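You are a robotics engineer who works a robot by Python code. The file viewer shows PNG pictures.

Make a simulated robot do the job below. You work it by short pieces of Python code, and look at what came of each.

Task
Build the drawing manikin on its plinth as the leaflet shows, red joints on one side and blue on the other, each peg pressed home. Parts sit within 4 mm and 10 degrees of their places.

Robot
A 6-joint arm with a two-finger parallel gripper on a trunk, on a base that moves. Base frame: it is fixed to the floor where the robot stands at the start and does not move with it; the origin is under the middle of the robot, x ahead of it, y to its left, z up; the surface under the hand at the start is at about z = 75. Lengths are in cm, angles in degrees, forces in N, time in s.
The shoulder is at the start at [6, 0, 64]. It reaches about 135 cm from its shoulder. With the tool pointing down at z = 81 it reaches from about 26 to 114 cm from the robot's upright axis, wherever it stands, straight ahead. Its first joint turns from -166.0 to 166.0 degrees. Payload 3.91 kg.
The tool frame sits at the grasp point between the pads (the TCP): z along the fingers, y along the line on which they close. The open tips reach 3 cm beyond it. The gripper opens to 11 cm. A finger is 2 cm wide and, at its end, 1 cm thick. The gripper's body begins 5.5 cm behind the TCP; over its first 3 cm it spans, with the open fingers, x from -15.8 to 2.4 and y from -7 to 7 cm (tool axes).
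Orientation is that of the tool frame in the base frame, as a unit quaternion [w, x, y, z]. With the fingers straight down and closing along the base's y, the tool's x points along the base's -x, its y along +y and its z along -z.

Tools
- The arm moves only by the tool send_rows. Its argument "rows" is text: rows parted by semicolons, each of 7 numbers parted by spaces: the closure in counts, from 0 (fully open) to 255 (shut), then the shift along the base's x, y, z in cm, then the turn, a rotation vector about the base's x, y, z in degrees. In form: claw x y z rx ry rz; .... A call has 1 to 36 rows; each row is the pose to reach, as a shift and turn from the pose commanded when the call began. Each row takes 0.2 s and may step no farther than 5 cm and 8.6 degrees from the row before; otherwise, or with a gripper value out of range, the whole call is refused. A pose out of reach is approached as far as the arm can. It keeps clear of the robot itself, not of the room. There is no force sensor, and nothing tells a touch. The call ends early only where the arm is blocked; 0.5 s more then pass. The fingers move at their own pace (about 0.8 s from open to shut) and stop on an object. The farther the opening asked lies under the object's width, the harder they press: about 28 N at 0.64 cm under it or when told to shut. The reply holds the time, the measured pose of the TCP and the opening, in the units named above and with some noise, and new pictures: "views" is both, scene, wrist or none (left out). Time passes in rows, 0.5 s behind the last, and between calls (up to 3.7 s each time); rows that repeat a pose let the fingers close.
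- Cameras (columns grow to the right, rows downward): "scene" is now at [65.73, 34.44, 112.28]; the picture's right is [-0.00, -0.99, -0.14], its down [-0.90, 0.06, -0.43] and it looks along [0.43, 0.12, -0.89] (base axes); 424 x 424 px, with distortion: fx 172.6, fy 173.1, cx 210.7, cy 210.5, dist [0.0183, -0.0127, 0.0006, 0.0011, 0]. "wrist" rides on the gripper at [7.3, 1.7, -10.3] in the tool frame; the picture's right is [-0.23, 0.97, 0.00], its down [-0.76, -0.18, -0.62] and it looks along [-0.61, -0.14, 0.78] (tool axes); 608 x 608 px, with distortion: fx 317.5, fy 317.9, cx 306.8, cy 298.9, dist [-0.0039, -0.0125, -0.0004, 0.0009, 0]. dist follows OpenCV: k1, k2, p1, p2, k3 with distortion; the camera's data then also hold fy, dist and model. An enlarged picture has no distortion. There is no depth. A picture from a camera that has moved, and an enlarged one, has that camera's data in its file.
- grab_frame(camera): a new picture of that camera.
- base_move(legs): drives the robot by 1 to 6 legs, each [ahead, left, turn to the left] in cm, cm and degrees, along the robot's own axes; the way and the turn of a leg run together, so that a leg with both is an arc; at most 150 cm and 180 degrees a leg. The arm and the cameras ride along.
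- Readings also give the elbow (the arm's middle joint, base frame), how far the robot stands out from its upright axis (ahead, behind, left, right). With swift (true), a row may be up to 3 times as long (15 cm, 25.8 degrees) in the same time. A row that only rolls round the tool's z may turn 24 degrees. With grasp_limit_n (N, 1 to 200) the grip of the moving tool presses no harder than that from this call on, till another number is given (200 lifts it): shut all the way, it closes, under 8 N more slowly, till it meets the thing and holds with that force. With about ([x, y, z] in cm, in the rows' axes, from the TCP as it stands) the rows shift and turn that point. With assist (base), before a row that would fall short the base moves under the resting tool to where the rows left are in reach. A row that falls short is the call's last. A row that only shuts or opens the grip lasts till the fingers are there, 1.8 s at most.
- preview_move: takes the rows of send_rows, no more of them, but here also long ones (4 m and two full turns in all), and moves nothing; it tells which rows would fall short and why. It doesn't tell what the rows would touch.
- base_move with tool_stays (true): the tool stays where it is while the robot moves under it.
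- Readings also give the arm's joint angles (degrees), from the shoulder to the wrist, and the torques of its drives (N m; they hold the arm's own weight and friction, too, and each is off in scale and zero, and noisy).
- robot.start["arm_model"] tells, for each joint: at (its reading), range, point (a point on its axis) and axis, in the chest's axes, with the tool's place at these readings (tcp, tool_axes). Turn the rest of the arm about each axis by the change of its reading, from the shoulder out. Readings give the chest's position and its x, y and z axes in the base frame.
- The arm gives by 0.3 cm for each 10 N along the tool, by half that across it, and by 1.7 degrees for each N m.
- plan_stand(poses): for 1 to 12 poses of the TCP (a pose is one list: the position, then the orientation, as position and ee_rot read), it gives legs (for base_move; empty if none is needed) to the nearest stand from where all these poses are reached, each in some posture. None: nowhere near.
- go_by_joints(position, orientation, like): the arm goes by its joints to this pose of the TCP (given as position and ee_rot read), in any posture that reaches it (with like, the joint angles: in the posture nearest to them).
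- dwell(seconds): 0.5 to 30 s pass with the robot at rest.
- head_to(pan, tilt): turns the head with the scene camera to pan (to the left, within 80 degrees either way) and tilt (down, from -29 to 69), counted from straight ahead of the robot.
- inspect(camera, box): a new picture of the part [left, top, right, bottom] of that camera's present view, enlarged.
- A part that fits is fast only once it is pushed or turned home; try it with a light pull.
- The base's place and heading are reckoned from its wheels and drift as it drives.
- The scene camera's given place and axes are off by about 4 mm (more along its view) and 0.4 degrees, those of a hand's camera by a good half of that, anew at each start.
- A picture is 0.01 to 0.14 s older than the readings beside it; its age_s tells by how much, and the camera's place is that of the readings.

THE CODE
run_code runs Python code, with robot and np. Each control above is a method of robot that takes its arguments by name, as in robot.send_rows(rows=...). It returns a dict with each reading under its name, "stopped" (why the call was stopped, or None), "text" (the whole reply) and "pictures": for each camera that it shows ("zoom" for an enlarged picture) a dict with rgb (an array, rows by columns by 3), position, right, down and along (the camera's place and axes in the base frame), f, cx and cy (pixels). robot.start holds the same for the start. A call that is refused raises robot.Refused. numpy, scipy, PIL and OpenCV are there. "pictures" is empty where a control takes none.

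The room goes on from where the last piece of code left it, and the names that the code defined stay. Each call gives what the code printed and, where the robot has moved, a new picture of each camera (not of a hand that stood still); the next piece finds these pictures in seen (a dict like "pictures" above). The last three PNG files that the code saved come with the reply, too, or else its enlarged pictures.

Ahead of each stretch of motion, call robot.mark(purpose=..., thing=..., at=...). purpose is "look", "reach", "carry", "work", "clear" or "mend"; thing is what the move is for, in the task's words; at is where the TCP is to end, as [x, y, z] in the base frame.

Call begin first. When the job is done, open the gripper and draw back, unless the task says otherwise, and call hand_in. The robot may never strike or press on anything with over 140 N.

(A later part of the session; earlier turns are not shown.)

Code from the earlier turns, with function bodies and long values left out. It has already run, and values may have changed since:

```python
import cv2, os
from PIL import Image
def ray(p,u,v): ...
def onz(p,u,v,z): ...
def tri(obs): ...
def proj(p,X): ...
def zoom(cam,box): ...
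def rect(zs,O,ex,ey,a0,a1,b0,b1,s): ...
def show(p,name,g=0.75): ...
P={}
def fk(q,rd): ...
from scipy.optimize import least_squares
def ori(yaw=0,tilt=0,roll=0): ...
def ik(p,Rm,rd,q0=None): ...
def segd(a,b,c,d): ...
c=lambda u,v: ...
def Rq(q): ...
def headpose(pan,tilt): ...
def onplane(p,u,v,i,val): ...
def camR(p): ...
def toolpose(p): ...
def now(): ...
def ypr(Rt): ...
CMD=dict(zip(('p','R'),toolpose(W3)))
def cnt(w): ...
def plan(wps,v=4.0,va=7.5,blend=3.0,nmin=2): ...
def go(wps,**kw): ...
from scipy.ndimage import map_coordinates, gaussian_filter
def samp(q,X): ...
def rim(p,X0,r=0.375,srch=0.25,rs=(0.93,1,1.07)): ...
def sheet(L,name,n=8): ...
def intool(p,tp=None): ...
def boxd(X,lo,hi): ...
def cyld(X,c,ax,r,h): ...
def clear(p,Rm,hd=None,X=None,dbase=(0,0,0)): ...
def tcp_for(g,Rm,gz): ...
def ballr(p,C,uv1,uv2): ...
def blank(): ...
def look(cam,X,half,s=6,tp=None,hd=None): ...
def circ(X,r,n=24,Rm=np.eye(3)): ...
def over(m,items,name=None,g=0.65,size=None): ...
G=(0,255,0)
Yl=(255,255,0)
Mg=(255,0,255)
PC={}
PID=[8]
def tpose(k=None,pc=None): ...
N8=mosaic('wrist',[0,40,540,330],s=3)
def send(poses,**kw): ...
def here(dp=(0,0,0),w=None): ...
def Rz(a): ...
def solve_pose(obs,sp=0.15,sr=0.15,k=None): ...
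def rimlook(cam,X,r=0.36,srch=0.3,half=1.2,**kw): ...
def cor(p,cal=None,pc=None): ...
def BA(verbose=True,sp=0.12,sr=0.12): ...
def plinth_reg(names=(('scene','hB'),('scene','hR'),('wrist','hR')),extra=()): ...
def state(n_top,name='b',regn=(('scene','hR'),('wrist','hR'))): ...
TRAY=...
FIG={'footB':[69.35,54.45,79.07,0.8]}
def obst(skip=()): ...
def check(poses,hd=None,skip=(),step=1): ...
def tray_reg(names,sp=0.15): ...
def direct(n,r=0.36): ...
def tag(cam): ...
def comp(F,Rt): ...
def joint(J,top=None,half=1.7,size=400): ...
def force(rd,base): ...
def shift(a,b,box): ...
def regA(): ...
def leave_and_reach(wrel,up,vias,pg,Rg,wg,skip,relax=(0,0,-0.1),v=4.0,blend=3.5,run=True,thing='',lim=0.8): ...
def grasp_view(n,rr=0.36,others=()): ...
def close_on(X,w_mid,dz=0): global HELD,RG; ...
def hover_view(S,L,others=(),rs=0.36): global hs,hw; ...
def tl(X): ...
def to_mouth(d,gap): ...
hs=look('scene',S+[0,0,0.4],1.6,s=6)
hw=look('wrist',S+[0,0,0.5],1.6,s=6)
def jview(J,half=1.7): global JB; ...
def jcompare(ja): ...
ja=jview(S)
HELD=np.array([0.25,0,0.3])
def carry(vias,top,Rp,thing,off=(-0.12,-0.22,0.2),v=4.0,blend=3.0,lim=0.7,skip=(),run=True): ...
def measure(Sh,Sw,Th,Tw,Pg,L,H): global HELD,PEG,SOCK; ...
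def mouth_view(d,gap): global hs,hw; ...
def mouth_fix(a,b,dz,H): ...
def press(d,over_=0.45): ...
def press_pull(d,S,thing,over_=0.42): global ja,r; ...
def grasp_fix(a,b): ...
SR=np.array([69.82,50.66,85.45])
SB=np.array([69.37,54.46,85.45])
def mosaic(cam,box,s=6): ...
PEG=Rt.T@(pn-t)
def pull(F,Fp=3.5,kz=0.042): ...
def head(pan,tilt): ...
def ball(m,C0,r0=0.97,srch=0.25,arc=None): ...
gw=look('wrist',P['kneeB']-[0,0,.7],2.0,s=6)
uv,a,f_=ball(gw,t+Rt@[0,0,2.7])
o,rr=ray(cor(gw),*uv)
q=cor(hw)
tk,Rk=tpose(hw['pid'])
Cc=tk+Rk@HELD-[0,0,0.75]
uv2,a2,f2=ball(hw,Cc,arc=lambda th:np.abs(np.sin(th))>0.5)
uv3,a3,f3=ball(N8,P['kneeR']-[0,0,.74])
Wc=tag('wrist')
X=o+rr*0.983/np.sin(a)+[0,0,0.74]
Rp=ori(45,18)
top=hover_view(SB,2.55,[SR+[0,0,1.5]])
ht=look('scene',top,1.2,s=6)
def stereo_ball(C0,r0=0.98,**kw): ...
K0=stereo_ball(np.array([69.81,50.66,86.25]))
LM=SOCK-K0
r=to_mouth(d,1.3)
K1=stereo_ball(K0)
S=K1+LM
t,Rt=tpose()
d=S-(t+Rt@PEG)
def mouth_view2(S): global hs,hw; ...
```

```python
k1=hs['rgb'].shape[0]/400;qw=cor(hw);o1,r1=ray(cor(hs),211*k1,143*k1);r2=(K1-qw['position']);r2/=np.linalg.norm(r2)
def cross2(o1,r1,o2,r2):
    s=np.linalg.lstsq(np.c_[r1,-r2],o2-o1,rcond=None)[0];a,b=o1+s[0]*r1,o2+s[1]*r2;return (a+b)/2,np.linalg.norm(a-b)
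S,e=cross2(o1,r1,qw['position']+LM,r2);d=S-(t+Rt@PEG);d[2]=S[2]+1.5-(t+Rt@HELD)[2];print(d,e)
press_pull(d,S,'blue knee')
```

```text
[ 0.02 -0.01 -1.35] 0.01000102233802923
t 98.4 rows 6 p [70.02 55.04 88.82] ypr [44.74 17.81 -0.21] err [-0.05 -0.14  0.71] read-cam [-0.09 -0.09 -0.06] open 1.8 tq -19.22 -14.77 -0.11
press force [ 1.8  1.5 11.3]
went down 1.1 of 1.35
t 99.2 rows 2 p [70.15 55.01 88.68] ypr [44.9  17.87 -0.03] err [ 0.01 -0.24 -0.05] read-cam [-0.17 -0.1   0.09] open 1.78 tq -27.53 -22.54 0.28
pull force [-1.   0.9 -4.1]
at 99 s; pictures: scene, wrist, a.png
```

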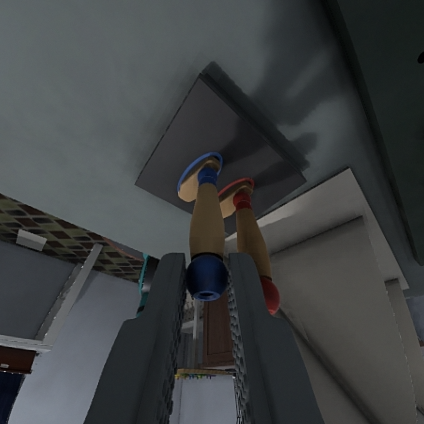

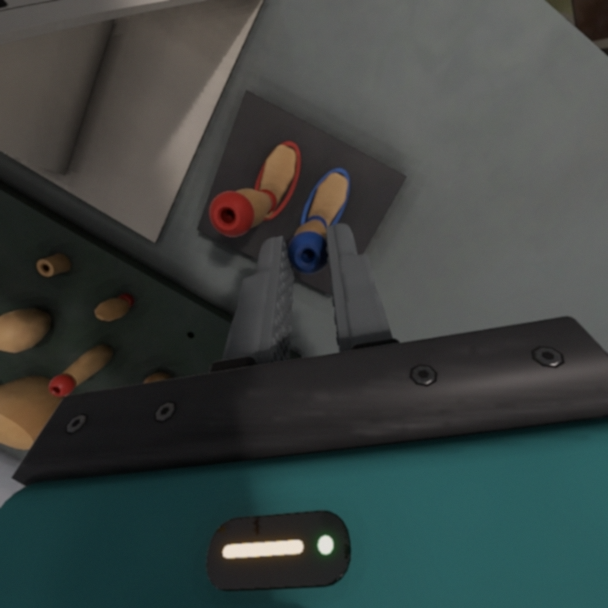

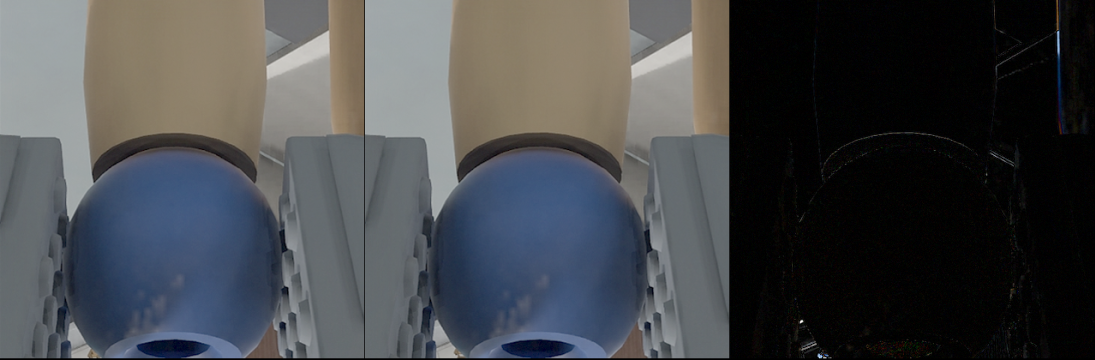

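```python
FIG['kneeB']=[69.35,54.45,86.97,1.0]
Rg=ori(65,10);pg=tcp_for(P['thighB']-[0,0,1.5],Rg,2.0);OFF=np.array([-0.1,-0.15,0.1])
r=leave_and_reach(2.9,(0.6,0.5,3.5),[([pg[0],pg[1],90],Rg,4.4)],pg-OFF,Rg,4.4,('footB','shinB','kneeB','thighB'),thing='blue thigh',blend=4,lim=0.4)
X,gs,gw,gm,guv=grasp_view('thighB')
```

```text
min clear (value,row): {'fore': (8.4, 11), 'wrist': (9.6, 0), 'hand': (6.8, 0), 'cam': (6.5, 3), 'head': (12.9, 0), 'head/parts': (10.8, 11), 'finger/parts': (1.3, 0), 'j5 room': (25, 1), 'j6 room': (130, 11)}
t 102.5 rows 14 p [97.36 56.76 83.34] ypr [65.04 10.03  0.05] err [ 0.05 -0.15  0.22] read-cam [-0.19  0.04  0.23] open 4.45 tq -47.94 -21.18 -0.06
seen-expected [-0.1   0.03  0.  ] top in tool [0.31 0.24 0.66]
at 103 s; pictures: scene, wrist, a.png
```

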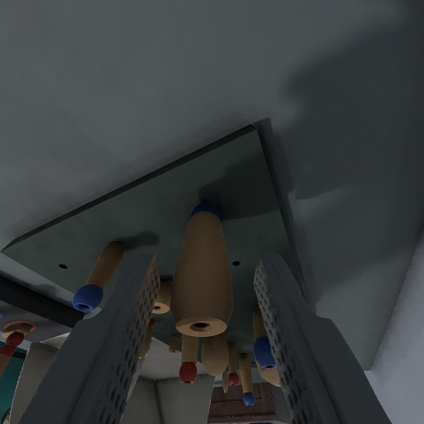

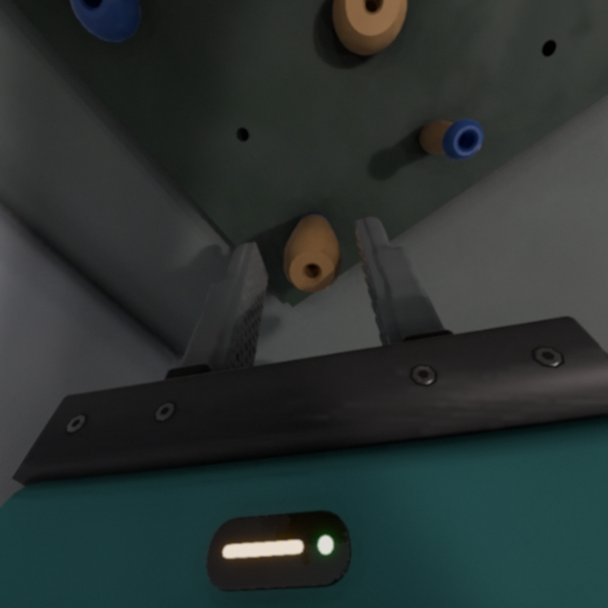

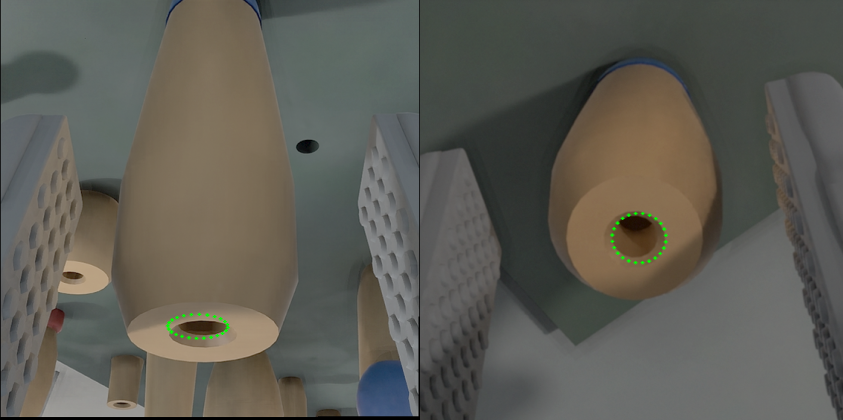

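```python
X=grasp_fix((202,332),(635,236))
r=close_on(X,3.3);TRAY.pop('thighB')
KB=np.array([69.35,54.44,86.98]);KR=np.array([69.8,50.63,86.98])
Rp=ori(70,10)
r=carry([(CMD['p']+[0,0,9],None),(('rel',[4.0,1.2,1.2]),Rp)],KB+[0,0,6.45+3.2],Rp,'blue thigh',off=(-0.08,-0.18,0.12),blend=5)
FREE=r
top=hover_view(KB,7.45,[KR])
ht=look('scene',top,1.3,s=6);over(ht,[(circ(top,0.36),G)],'c')
```

```text
top in tool [0.38 0.19 0.63] [0.01, 0.01]
t 103.3 rows 2 p [97.05 56.81 83.46] ypr [64.95  9.95 -0.05] err [-0.09 -0.18  0.34] read-cam [ 0.03 -0.05  0.05] open 2.33 tq -47.42 -19.64 0.31
min clear (value,row): {'fore': (9.2, 0), 'wrist': (13.7, 11), 'hand': (7.5, 11), 'cam': (7.5, 7), 'head': (13.0, 11), 'head/parts': (12.1, 0), 'finger/parts': (4.3, 0), 'j5 room': (27, 9), 'j6 room': (130, 5)}
t 106.1 rows 12 p [69.51 55.01 97.14] ypr [70.15 10.13  0.1 ] err [-0.09 -0.06  0.08] read-cam [-0.04 -0.06  0.11] open 2.33 tq -19.43 -21.9 -0.02
at 106 s; pictures: scene, wrist, a.png, b.png, c.png
```

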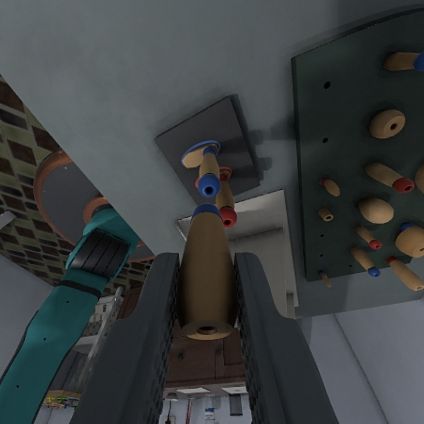

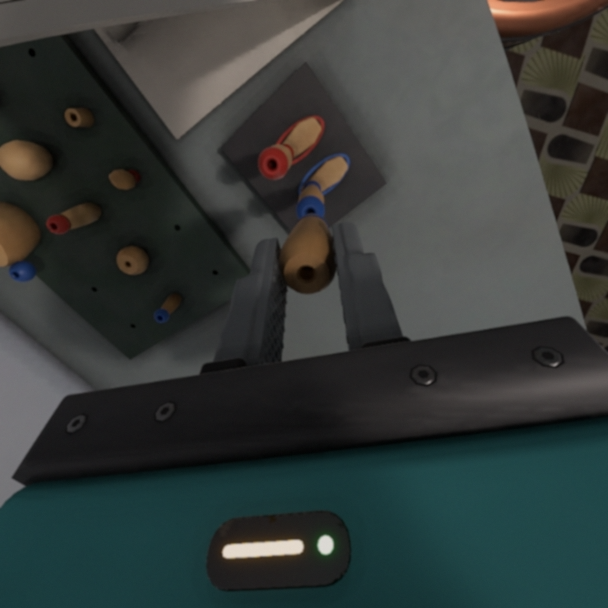

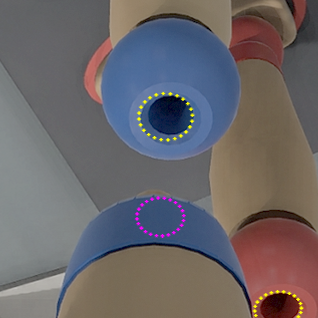

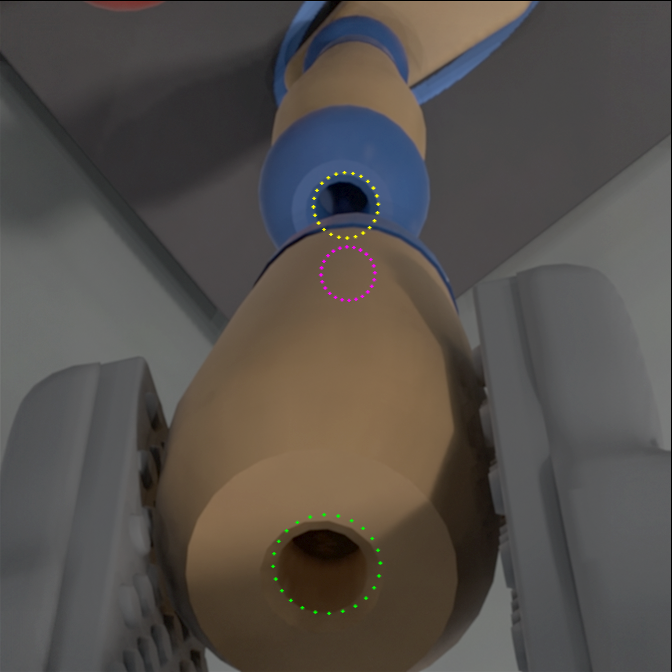

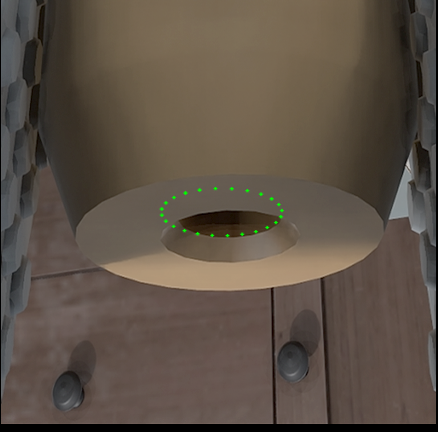

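```python
d=measure((170,119.5),(344,208),(230,236.5),(321,574),(152,213),7.2,6.45)
def ring_fit(obs,z0,r0):
    """level circle through outline pixels seen in both cameras -> centre relative to the held top, in heading axes"""
    t,Rt=tpose();top=t+Rt@HELD;Y=Rz(ypr(Rt)[0])
    def f(v): return [np.linalg.norm((Y.T@(onz(cor(m),*uv,top[2]+v[2])-top))[:2]-v[:2])-v[3] for m,uv in obs]
    s=least_squares(f,[0,0,-z0,r0]);print('ring',s.x,np.abs(s.fun).max().round(3));return s.x
c1=ring_fit([(hs,(151,244)),(hs,(60,298)),(hs,(247,298)),(hw,(356,224)),(hw,(265,267)),(hw,(447,287))],5.8,0.93)
K0=stereo_ball(np.array([69.81,50.66,86.25]));LM=SOCK-K0;print(LM);blank()
```

```text
socket [69.39 54.43 87.06] [0.02, 0.02] top [69.39 54.55 96.72] [0.01, 0.01] held [ 0.39 -0.04  0.5 ] lean [ 0.12  0.13 -7.2 ] d [ 0.1  -0.23 -3.2 ]
ring [ 0.03  0.09 -5.49  0.97] 0.007
ball [69.84 50.67 86.27] [0.01, 0.01] 0.4 0.77
[-0.45  3.76  0.79]
at 106 s; pictures: x.png
```

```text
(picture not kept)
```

```python
def mouth_balls(Kh,Kw,LMw,H,dzb=0.75):
    """Kh: the target ball (head camera); Kw: a landmark ball (wrist camera), LMw: from it to the socket"""
    a=look('scene',Kh,1.6);b=look('wrist',Kw,1.6);u1,a1,f1=ball(a,Kh,0.98,0.3);u2,a2,f2=ball(b,Kw,0.98,0.3)
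    o1,r1=ray(cor(a),*u1);o2,r2=ray(cor(b),*u2);S,e=cross2(o1+[0,0,dzb],r1,o2+LMw,r2);t,Rt=tpose()
    d=S-(t+Rt@PEG);d[2]=S[2]+H-(t+Rt@HELD)[2];print('socket',S,round(e,2),round(f1,2),round(f2,2),'d',d);mouth_view2(S);return d,S
r=to_mouth(d,1.3);FREE=r
d,S=mouth_balls(SOCK-[0,0,.75],K0,LM,6.48)
```

```text
t 107.1 rows 3 p [69.74 54.67 95.36] ypr [70.1  10.12  0.08] err [ 0.05 -0.16  0.19] read-cam [-0.06  0.01  0.09] open 2.33 tq -20.32 -21.29 0.01
socket [69.47 54.4  87.01] 0.02 0.59 0.72 d [-0.05  0.07 -1.44]
at 107 s; pictures: scene, wrist, a.png
```

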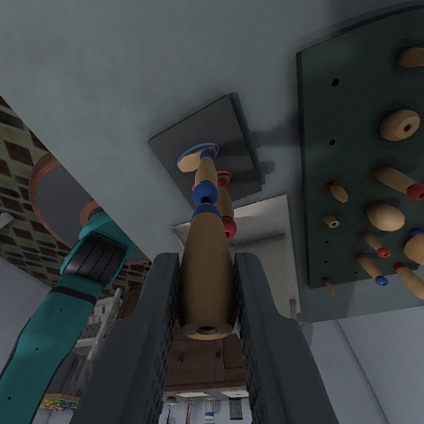

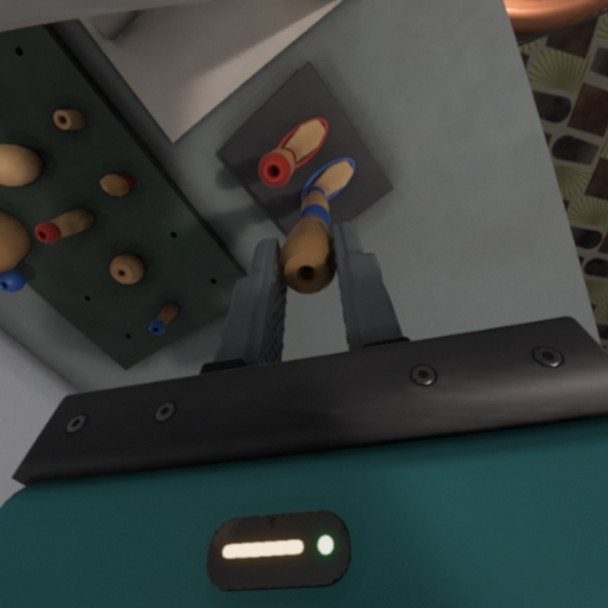

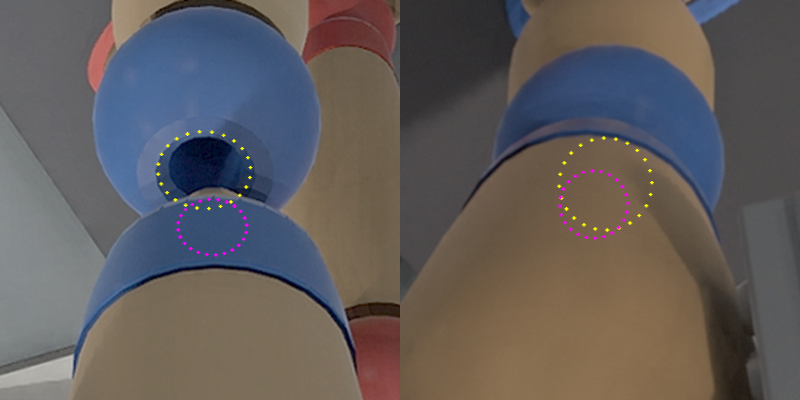

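```python
press_pull(d,S,'blue thigh',0.38)
```

```text
t 108.7 rows 7 p [69.61 54.75 94.19] ypr [70.1  10.   -0.07] err [-0.02 -0.12  0.85] read-cam [-0.12 -0.   -0.19] open 2.33 tq -11.82 -12.4 -0.47
press force [ 0.1  0.5 17.1]
went down 1.16 of 1.44
t 109.4 rows 2 p [69.66 54.76 94.07] ypr [70.22 10.38  0.19] err [ 0.   -0.19 -0.14] read-cam [-0.11 -0.03  0.08] open 2.33 tq -22.51 -24.23 -0.29
pull force [-1.7 -0.9 -4.8]
at 109 s; pictures: scene, wrist, a.png
```

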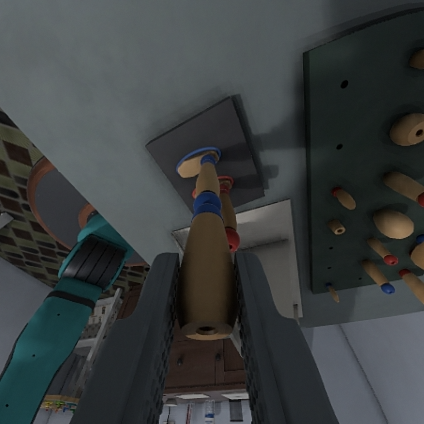

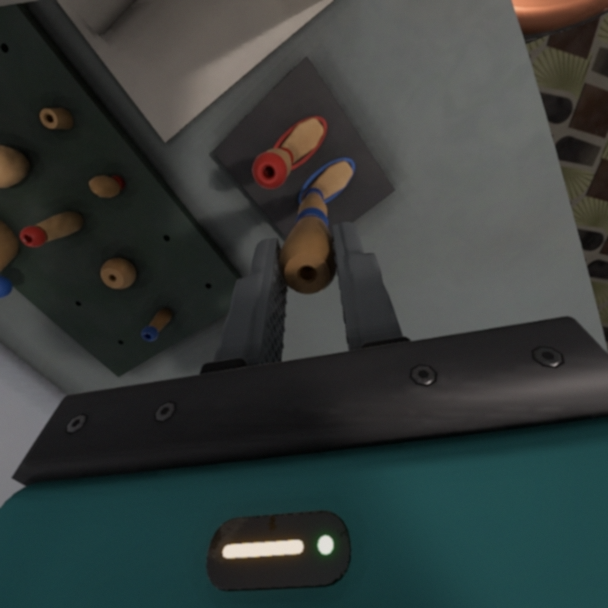

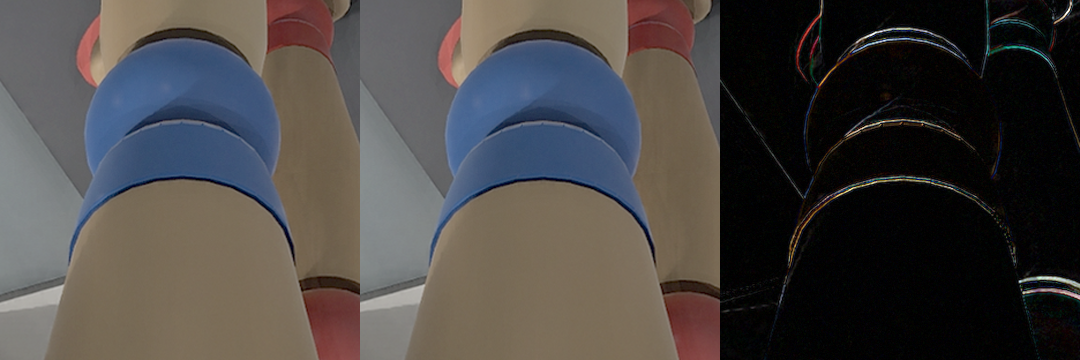

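```python
FIG['thighB']=[69.38,54.44,93.6,1.3]
Rg=ori(65,10);pg=tcp_for(P['thighR']-[0,0,1.4],Rg,2.0);OFF=np.array([-0.15,-0.3,0.2])
r=leave_and_reach(3.6,(0.4,0.8,4.8),[([88,54,98],None,None),([pg[0],pg[1]+1,90.5],Rg,4.4)],pg-OFF,Rg,4.4,('footB','shinB','kneeB','thighB','thighR'),thing='red thigh',blend=7,lim=0.7)
X,gs,gw,gm,guv=grasp_view('thighR')
```

```text
min clear (value,row): {'fore': (6.6, 18), 'wrist': (12.8, 0), 'hand': (7.7, 0), 'cam': (7.9, 3), 'head': (13.3, 0), 'head/parts': (4.6, 18), 'finger/parts': (3.1, 18), 'j5 room': (27, 6), 'j6 room': (105, 18)}
t 114.7 rows 21 p [97.22 20.75 83.33] ypr [64.9   9.8   0.25] err [-0.2  -0.26  0.09] read-cam [ 0.05 -0.06  0.05] open 4.45 tq -42.2 -21.06 -0.05
seen-expected [-0.13  0.01  0.  ] top in tool [0.32 0.07 0.52]
at 115 s; pictures: scene, wrist, a.png
```

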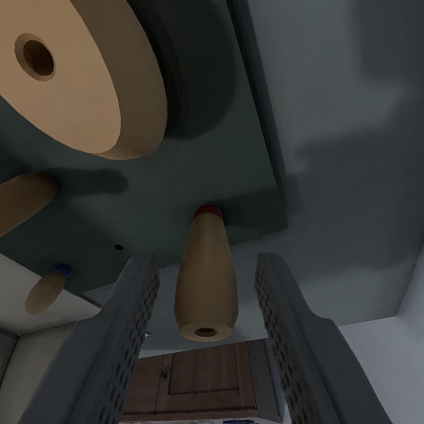

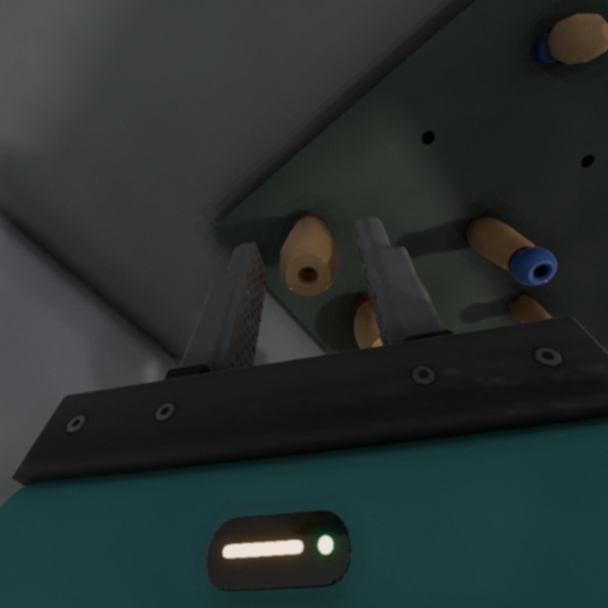

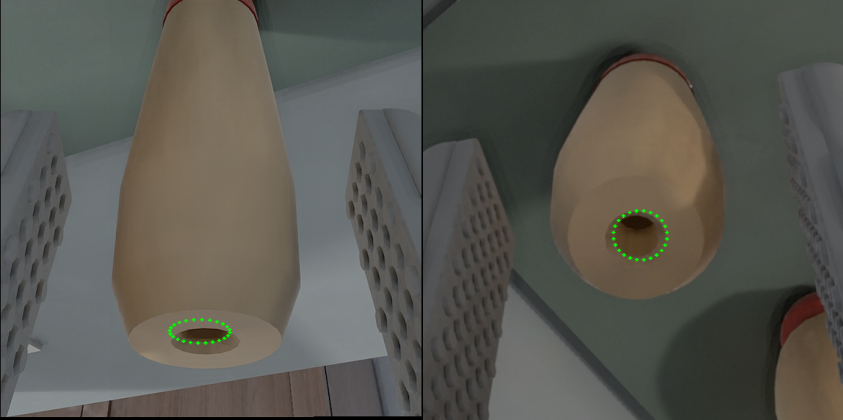

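```python
X=grasp_fix((204,340),(636,237))
r=close_on(X,3.3);TRAY.pop('thighR')
Rp=ori(63,10)
r=carry([(CMD['p']+[0,0,10.5],None),(np.array([87,52,98.]),None),(('rel',[3.5,0.3,1.6]),Rp)],KR+[0,0,6.55+3.2],Rp,'red thigh',off=(-0.02,-0.18,0.15),blend=6)
FREE=r
top=hover_view(KR,7.55,[KB+[0,0,6.55]])
ht=look('scene',top,1.3,s=6);over(ht,[(circ(top,0.36),G)],'c')
```

```text
top in tool [0.36 0.02 0.44] [0.0, 0.0]
t 115.7 rows 2 p [97.36 20.84 83.29] ypr [64.82  9.84  0.01] err [-0.04 -0.18  0.05] read-cam [-0.2  -0.04 -0.03] open 2.37 tq -42.46 -20.62 -0.03
min clear (value,row): {'fore': (7.7, 0), 'wrist': (11.7, 17), 'hand': (3.3, 17), 'cam': (6.6, 14), 'head': (8.6, 17), 'head/parts': (6.5, 0), 'finger/parts': (1.1, 17), 'j5 room': (26, 13), 'j6 room': (104, 2)}
t 120.5 rows 18 p [69.98 50.96 97.05] ypr [63.27 10.2   0.03] err [-0.03 -0.23  0.1 ] read-cam [-0.11 -0.02  0.04] open 2.37 tq -18.53 -21.99 -0.09
at 121 s; pictures: scene, wrist, a.png, b.png, c.png
```

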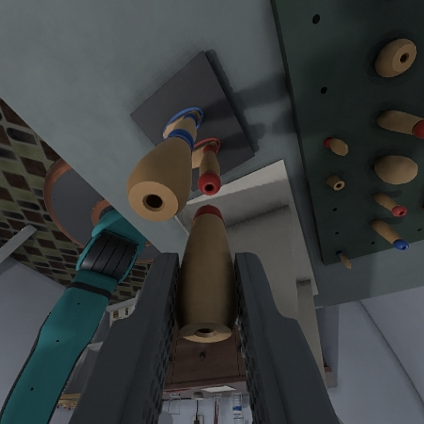

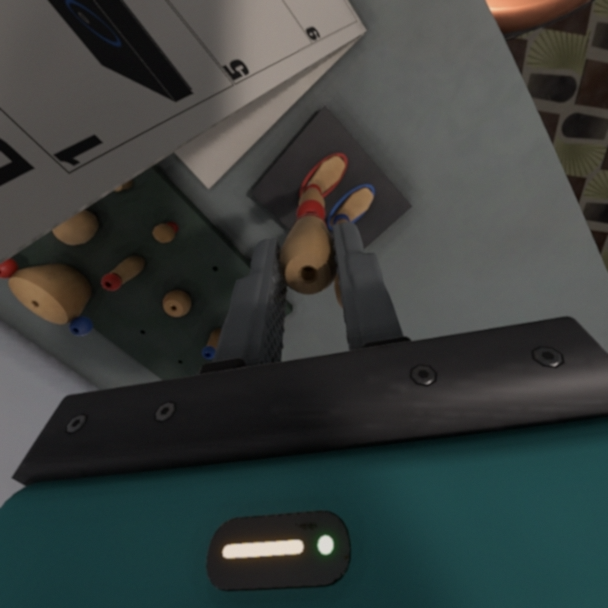

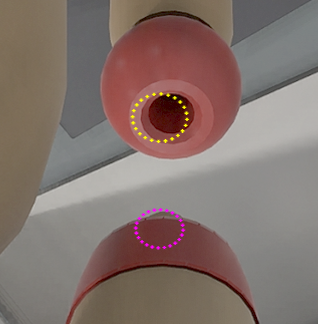

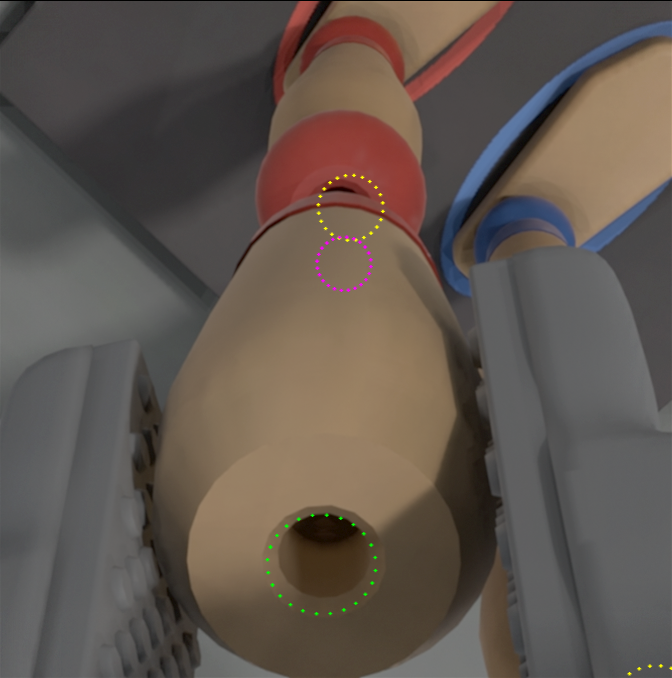

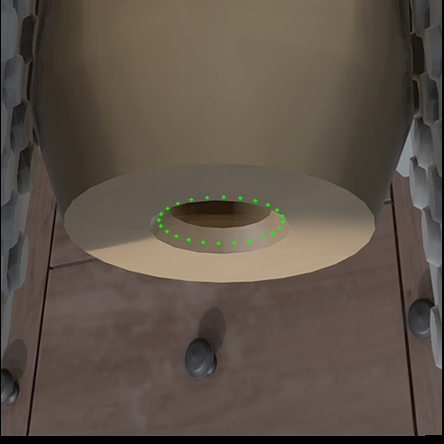

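```python
d=measure((171,117.5),(340,213),(220,227),(324,559),(161,234.5),7.3,6.55)
c1=ring_fit([(hs,(166,266)),(hs,(76,308)),(hs,(252,310)),(hw,(345,203)),(hw,(250,244)),(hw,(432,260))],5.5,0.97)
def ballf(m,C0,r0=0.98,srch=0.25,arc=None,col=None):
    """outline fit with a known radius; col: 0 red / 2 blue favours colour edges"""
    q=cor(m);o=q['position'];C0=np.array(C0,float);d=np.linalg.norm(C0-o);n=(C0-o)/d;e1=np.cross(q['down'],n);e1/=np.linalg.norm(e1);e2=np.cross(n,e1)
    th=np.linspace(0,2*np.pi,120,endpoint=False);rs=np.arange(r0-srch,r0+srch,0.005)
    if arc is not None: th=th[arc(th)]
    U=np.cos(th)[:,None]*e1+np.sin(th)[:,None]*e2;im=samp(q,C0+U[:,None]*rs[None,:,None])+6
    f=im[...,col]/im[...,1];g=-np.gradient(gaussian_filter(np.log(f),(0,2.5)),axis=1);g[:,:5]=0;g[:,-5:]=0;re=rs[g.argmax(1)];k=g.max(1)>0.25*np.percentile(g.max(1),80)
    xy=np.c_[re*np.cos(th),re*np.sin(th)][k];s=least_squares(lambda v:np.linalg.norm(xy-v,axis=1)-r0,[0,0],loss='cauchy',f_scale=0.02)
    return proj(q,C0+s.x[0]*e1+s.x[1]*e2)[0],int((np.abs(s.fun)<0.03).sum())
def stereo_f(C0,col,r0=0.98,arcw=lambda th:np.sin(th)<0.1,arch=lambda th:np.sin(th)<0.5):
    a=look('scene',C0,r0+0.6);b=look('wrist',C0,r0+0.6);u1,n1=ballf(a,C0,r0,0.28,arch,col);u2,n2=ballf(b,C0,r0,0.28,arcw,col)
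    X,e=tri([(cor(a),*u1),(cor(b),*u2)]);print('ball',X,e,n1,n2);return X
K0=stereo_f(SOCK-[0,0,.75],0);print(SOCK-K0)
r=to_mouth(d,1.35);FREE=r
K1=stereo_f(K0,0);S=K1+[0,0,0.76];t,Rt=tpose();d=S-(t+Rt@PEG);d[2]=S[2]+6.55-(t+Rt@HELD)[2];print('d',d);mouth_view2(S)
```

```text
socket [69.93 50.59 87.02] [0.02, 0.02] top [69.76 50.55 96.7 ] [0.01, 0.01] held [0.4  0.02 0.43] lean [-0.04 -0.04 -7.3 ] d [ 0.15  0.08 -3.13]
ring [-0.04 -0.06 -5.47  0.98] 0.028
ball [69.95 50.61 86.31] [0.01, 0.01] 63 62
[-0.02 -0.02  0.7 ]
t 121.6 rows 3 p [70.02 50.98 95.33] ypr [63.29 10.23  0.06] err [-0.15 -0.29  0.15] read-cam [-0.08  0.03 -0.08] open 2.37 tq -19.75 -21.37 -0.04
ball [69.77 50.58 86.33] [0.01, 0.01] 63 58
d [-0.04  0.06 -1.34]
at 122 s; pictures: scene, wrist, a.png
```

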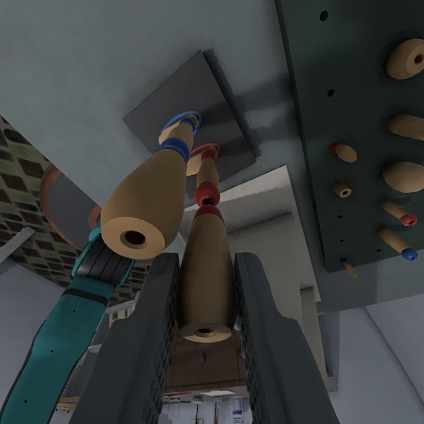

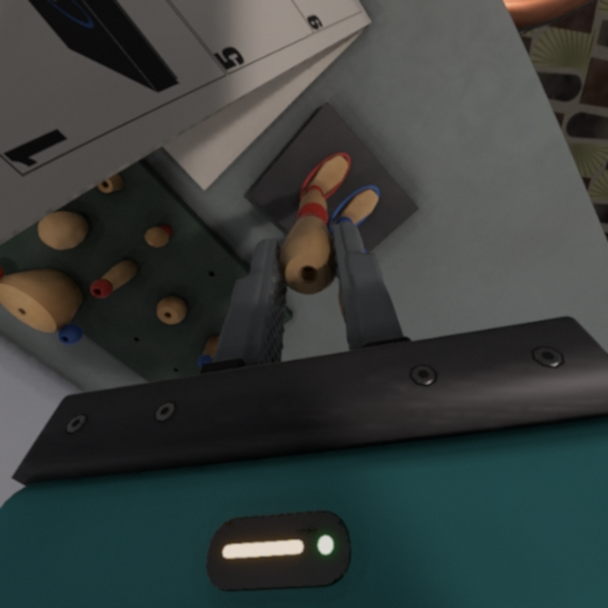

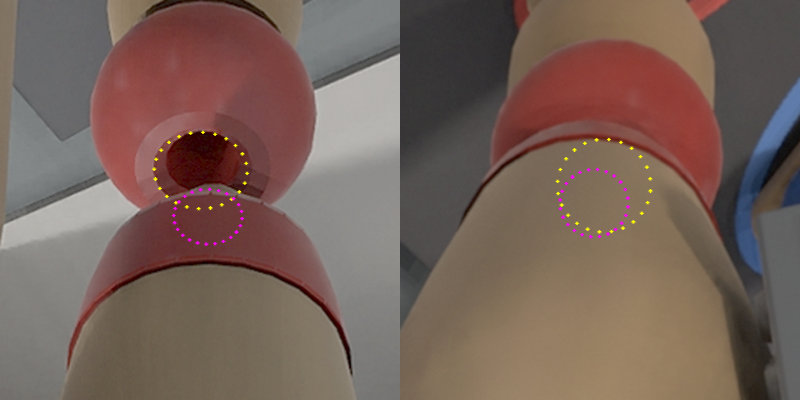

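```python
press_pull(d,S,'red thigh',0.38)
```

```text
t 123.2 rows 7 p [70.08 50.97 93.94] ypr [63.32 10.22  0.07] err [-0.03 -0.33  0.48] read-cam [-0.13  0.08  0.19] open 2.37 tq -14.29 -17.62 -0.41
press force [-0.6 -0.3  8.5]
went down 1.39 of 1.34
t 123.9 rows 2 p [70.24 51.25 93.95] ypr [63.33 10.4   0.35] err [ 0.11 -0.09 -0.01] read-cam [-0.19 -0.06  0.12] open 2.37 tq -20.25 -22.82 -0.37
pull force [-1.4 -1.  -1.9]
at 124 s; pictures: scene, wrist, a.png
```

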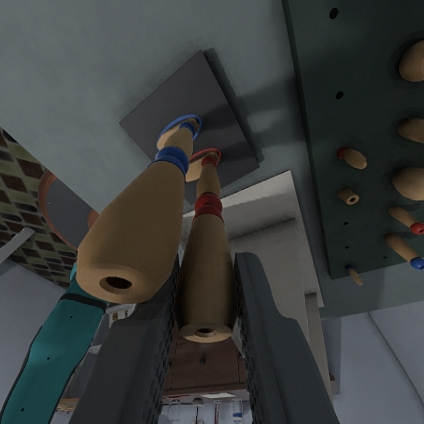

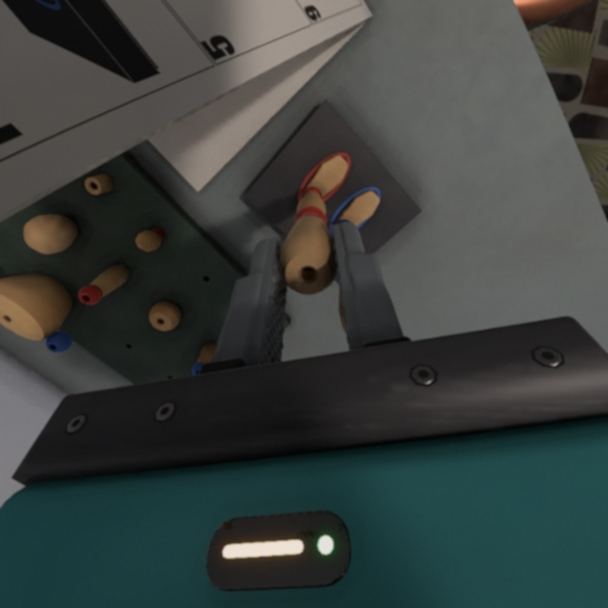

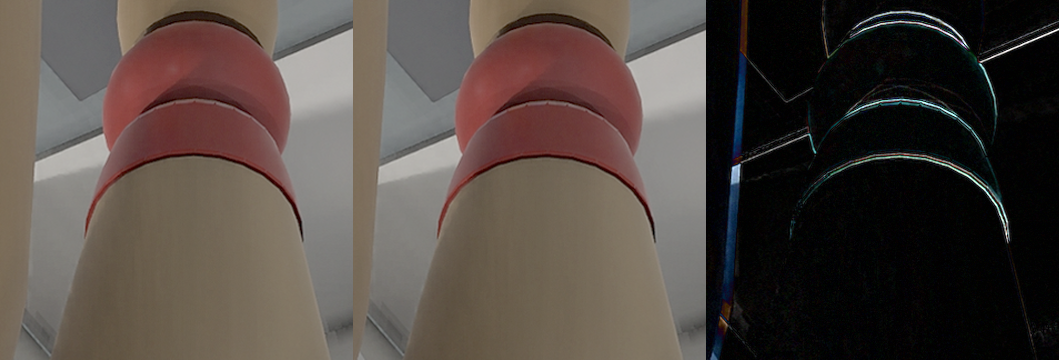

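```python
r=pull(r['F'],4.0);jcompare(ja)
```

```text
t 124.2 rows 1 p [70.2  51.25 93.96] ypr [63.32 10.36  0.29] err [ 0.07 -0.1  -0.09] read-cam [-0.17 -0.06  0.11] open 2.37 tq -22.19 -24.06 -0.15
pull force [-0.7 -1.2 -4.9]
at 124 s; pictures: scene, wrist, a.png
```

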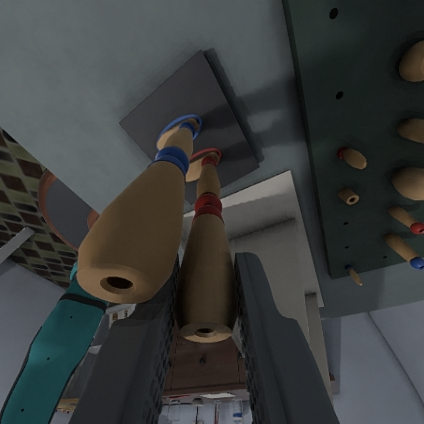

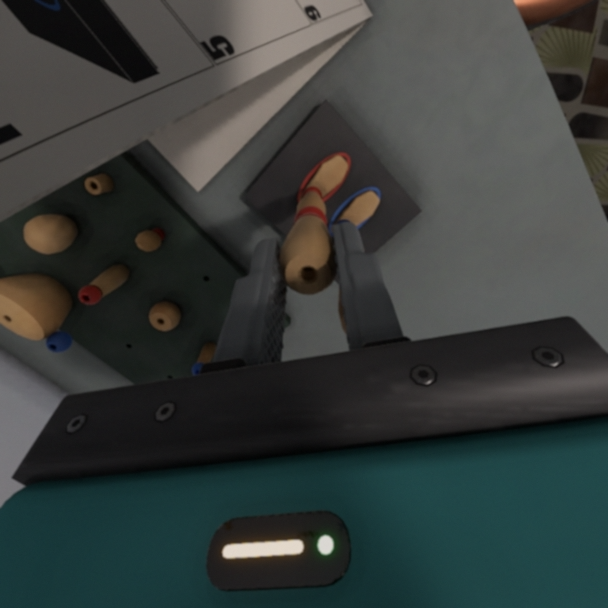

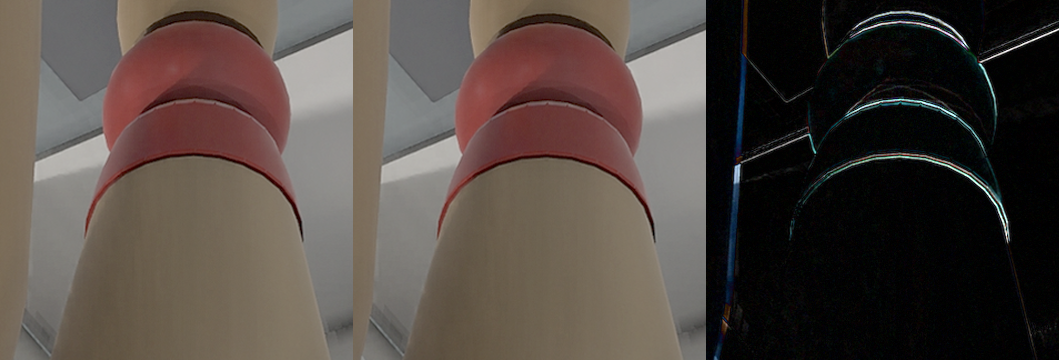

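```python
FIG['thighR']=[69.82,50.62,93.6,1.3]
TRAY['chest'][3]=2.9
Rg=ori(90.5,0);pg=np.array([97.1,28.54,80.75]);OFF=np.array([-0.1,-0.25,0.15])
r=leave_and_reach(3.2,(0.3,0.6,4.8),[([88,54,98],ori(70,8),4.5),([pg[0],pg[1]+0.5,88.5],Rg,5.8)],pg-OFF,Rg,5.8,('footR','shinR','kneeR','thighR','pelvis'),thing='pelvis',blend=6,lim=0.15)
t,Rt=tpose();m,uv,r_,vis=rimlook('wrist',P['pelvis'],r=0.37,srch=0.4,half=1.6);X=onz(cor(m),*uv,P['pelvis'][2])
gs=look('scene',P['pelvis']-[0,0,1.5],3.8,s=3);gw=look('wrist',P['pelvis']-[0,0,1.5],4.0,s=3)
Image.fromarray(np.hstack([over(gs,[(circ(X,0.36),G)],g=.55,size=420),over(gw,[(circ(X,0.36),G)],size=420)])).save('a.png');print(Rt.T@(X-t))
```

```text
min clear (value,row): {'fore': (4.9, 16), 'wrist': (10.7, 0), 'hand': (3.6, 0), 'cam': (6.8, 3), 'head': (9.2, 0), 'head/parts': (1.8, 16), 'finger/parts': (0.2, 0), 'j5 room': (27, 3), 'j6 room': (80, 16)}
t 129.5 rows 19 p [97.13 28.91 80.88] ypr [90.38 -0.34  0.18] err [-0.07  0.12  0.28] read-cam [-0.06 -0.12  0.01] open 5.79 tq -41.46 -20.88 -0.01
[0.24 0.08 0.39]
at 129 s; pictures: scene, wrist, a.png
```

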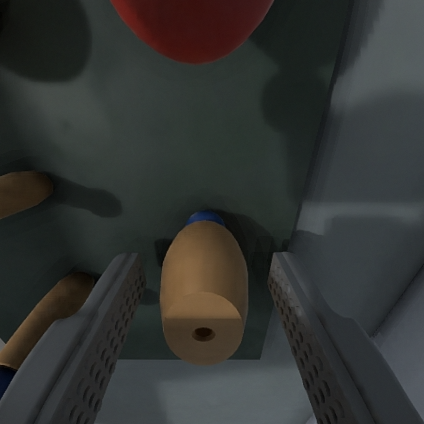

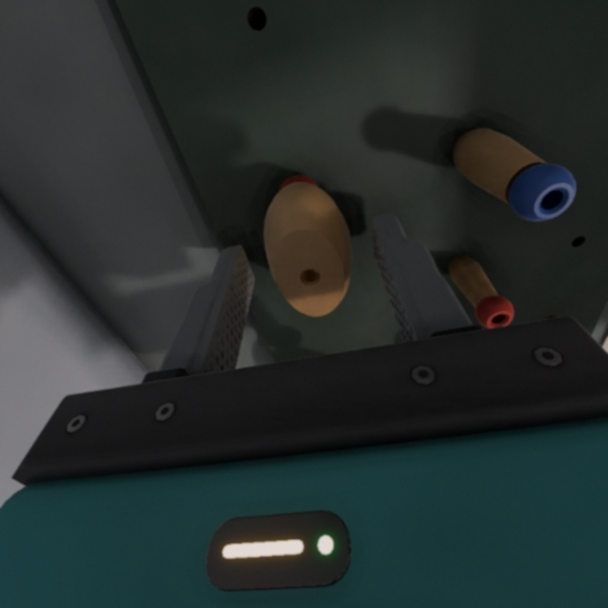

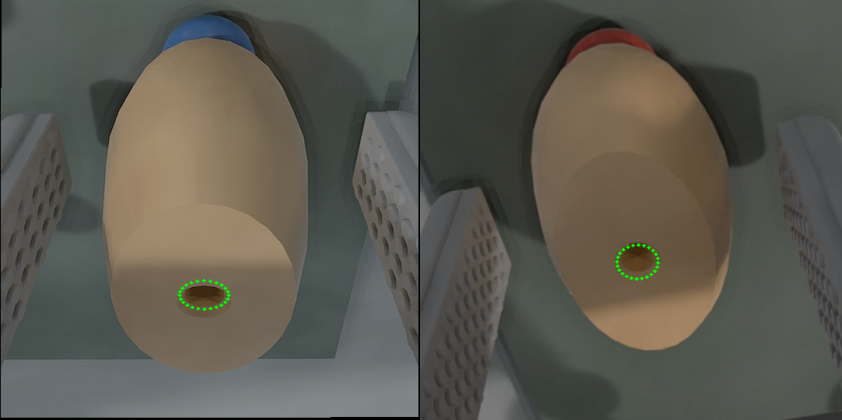

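```python
X=grasp_fix((205,301),(637,261))
def close_on(X,w_mid,dz=0,xt=None):
    global HELD,RG
    t,Rt=tpose();v=Rt.T@(X-t);d=Rt[:,1]*v[1]+[0,0,dz]+(Rt[:,0]*(v[0]-xt) if xt is not None else 0);HELD=Rt.T@(X-t-d);RG=CMD['R'].copy()
    return send([here(d,w_mid),here(d,0)])
r=close_on(X,4.6,-0.1,xt=0.0);TRAY.pop('pelvis')
HB=np.array([69.38,54.43,93.55]);HR=np.array([69.82,50.64,93.55]);HC=(HB+HR)/2
Rp=ori(96.7,0.3)
r=carry([(CMD['p']+[0,0,12],None),(np.array([87,53,100.]),None),(('rel',[4.5,0.5,1.2]),Rp)],HC+[0,0,4.2+3.0],Rp,'pelvis',off=(-0.08,-0.15,0.15),blend=7)
FREE=r
t,Rt=tpose();top=t+Rt@HELD;ax=Rz(96.6)@[1.9,0,0]
it=[(circ(HB,0.38),Yl),(circ(HR,0.38),Yl),(circ(top,0.38),G),(circ(top+ax-[0,0,4.93],0.27),Mg),(circ(top-ax-[0,0,4.93],0.27),Mg)]
hs=look('scene',HB+[0,-0.8,1.6],3.0,s=6);hw=look('wrist',HR+[0,0.6,2.5],3.4,s=6);ht=look('scene',top,1.0,s=6)
over(hs,it,'a',g=.55);over(hw,it,'b');over(ht,it,'c')
```

```text
top in tool [0.3  0.08 0.34] [0.01, 0.01]
t 130.1 rows 2 p [97.13 28.57 80.77] ypr [90.48 -0.38  0.23] err [-0.    0.08  0.27] read-cam [-0.12 -0.02 -0.1 ] open 3.59 tq -40.79 -20.87 -0.22
min clear (value,row): {'fore': (5.9, 0), 'wrist': (15.0, 16), 'hand': (7.9, 11), 'cam': (8.3, 13), 'head': (12.7, 16), 'head/parts': (3.6, 0), 'finger/parts': (3.2, 0), 'j5 room': (30, 14), 'j6 room': (80, 2)}
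t 134.6 rows 17 p [ 69.65  52.39 100.96] ypr [96.57  0.27 -0.14] err [-0.03 -0.29  0.12] read-cam [-0.08 -0.    0.01] open 3.59 tq -16.54 -21.46 -0.17
at 135 s; pictures: scene, wrist, a.png, b.png, c.png
```

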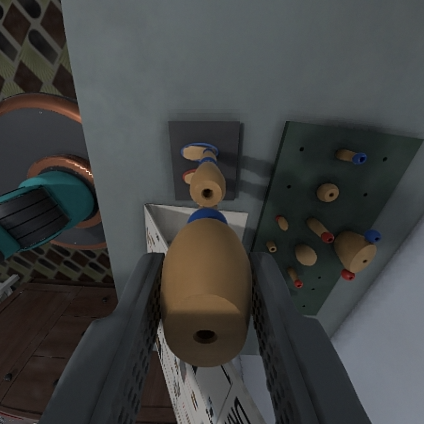

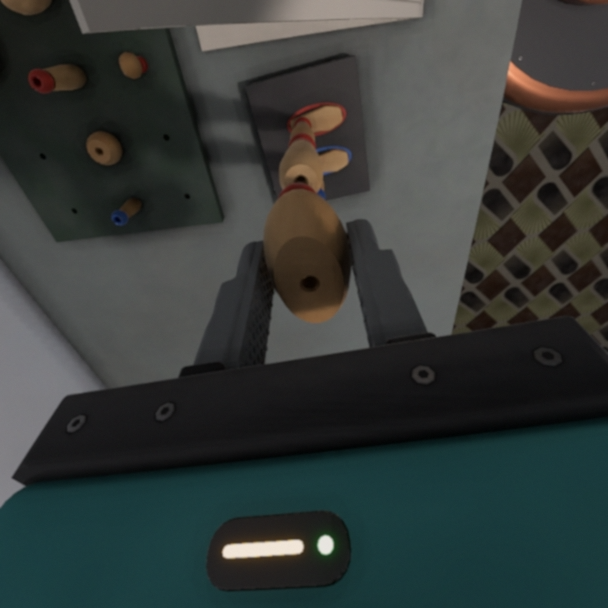

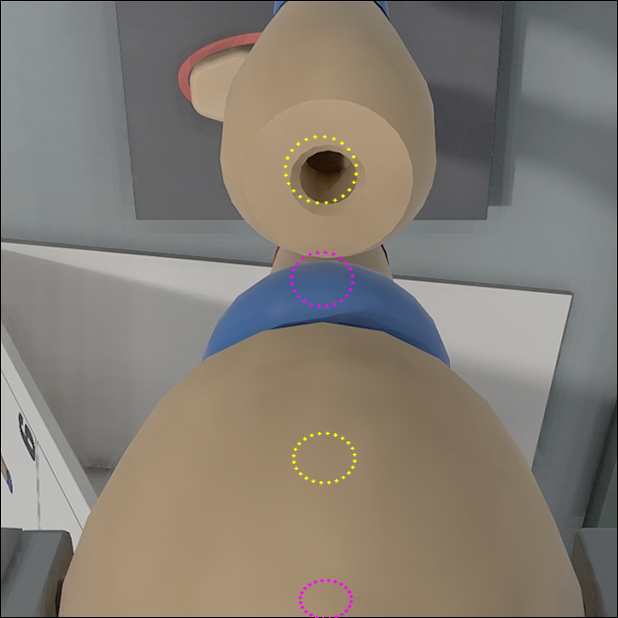

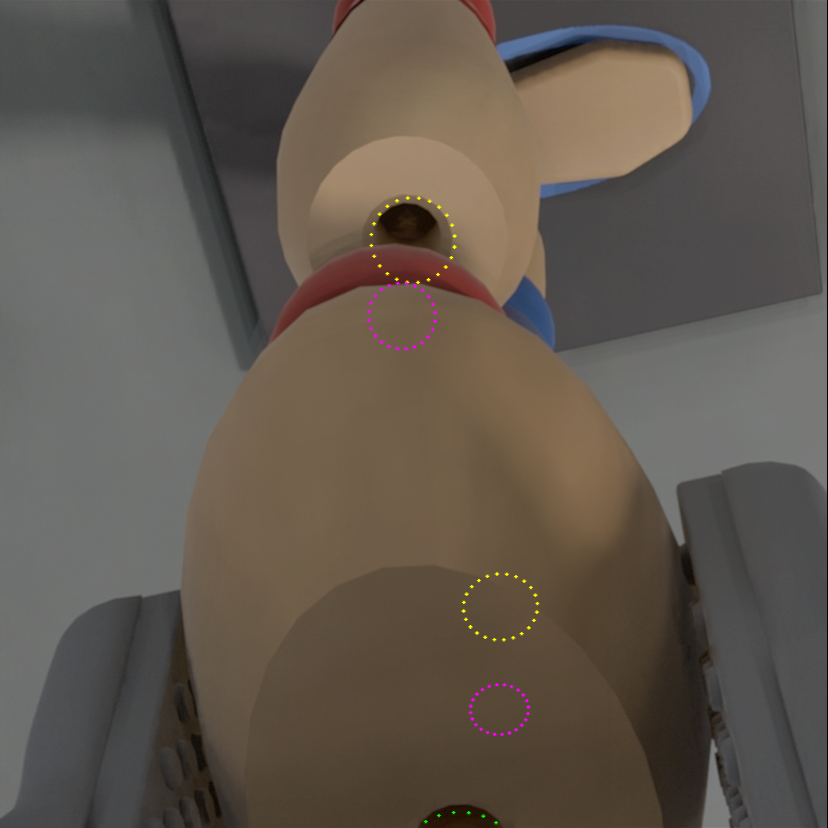

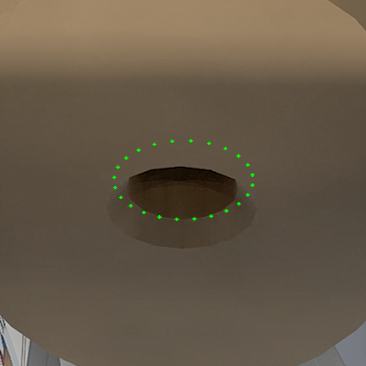

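```python
def arcpts(m,C0,r0,col,a0=-150,a1=-30,srch=0.3):
    q=cor(m);o=q['position'];n=(C0-o)/np.linalg.norm(C0-o);e1=np.cross(q['down'],n);e1/=np.linalg.norm(e1);e2=np.cross(n,e1)
    th=np.radians(np.linspace(a0,a1,40));rs=np.arange(r0-srch,r0+srch,0.005);U=np.cos(th)[:,None]*e1+np.sin(th)[:,None]*e2
    im=samp(q,C0+U[:,None]*rs[None,:,None])+6;g=-np.gradient(gaussian_filter(np.log(im[...,col]/im[...,1]),(0,2.5)),axis=1);g[:,:5]=0;g[:,-5:]=0
    X=C0+U*rs[g.argmax(1)][:,None];D=X-o;return o,D/np.linalg.norm(D,axis=1)[:,None],X
def pair(oa,ra,ob_,rb,C0,yaw0=96.6):
    def f(v):
        a=Rz(v[3])@[1.9,0,0];return np.r_[np.cross(v[:3]+a-oa,ra),np.cross(v[:3]-a-ob_,rb)]
    return least_squares(f,np.r_[C0,yaw0]).x
mw=look('wrist',top,1.2);uv,rr_,vis,_=rim(mw,top+[0,0,0.1],0.38,0.3)
top,e=tri([(cor(ht),182,209),(cor(mw),*uv)]);HELD=Rt.T@(top-t);print('top',top,e,HELD)
SC=pair(*ray(cor(hs),327,180),*ray(cor(hw),409,237),HC);print('sockets',SC)
ob1,db1,Xb=arcpts(hs,top+ax-[0,0,3.35],1.15,2,-160,-20);or1,dr1,Xr=arcpts(hw,top-ax-[0,0,3.35],1.15,0,-160,-45)
def f(v):
    a=Rz(v[3])@[1.9,0,0];return np.r_[np.linalg.norm(np.cross(v[:3]+a-ob1,db1),axis=1)-v[4],np.linalg.norm(np.cross(v[:3]-a-or1,dr1),axis=1)-v[4]]
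s=least_squares(f,np.r_[top-[0,0,3.35],96.6,1.15],loss='cauchy',f_scale=0.02);print('hips',s.x,np.abs(s.fun).mean(),Rz(-96.6)@(s.x[:3]-top))
HIP=s.x
Image.fromarray(np.hstack([over(hs,[(Xb,G)],size=420),over(hw,[(Xr,G)],size=420),cv2.resize(vis,(420,420))])).save('a.png')
```

```text
top [ 69.66  52.29 100.81] [0.0, 0.0] [0.1  0.01 0.15]
sockets [69.65 52.47 93.64 95.8 ]
hips [69.7  52.31 97.37 96.39  0.94] 0.007940860709764175 [ 0.01 -0.05 -3.44]
at 135 s; pictures: a.png
```

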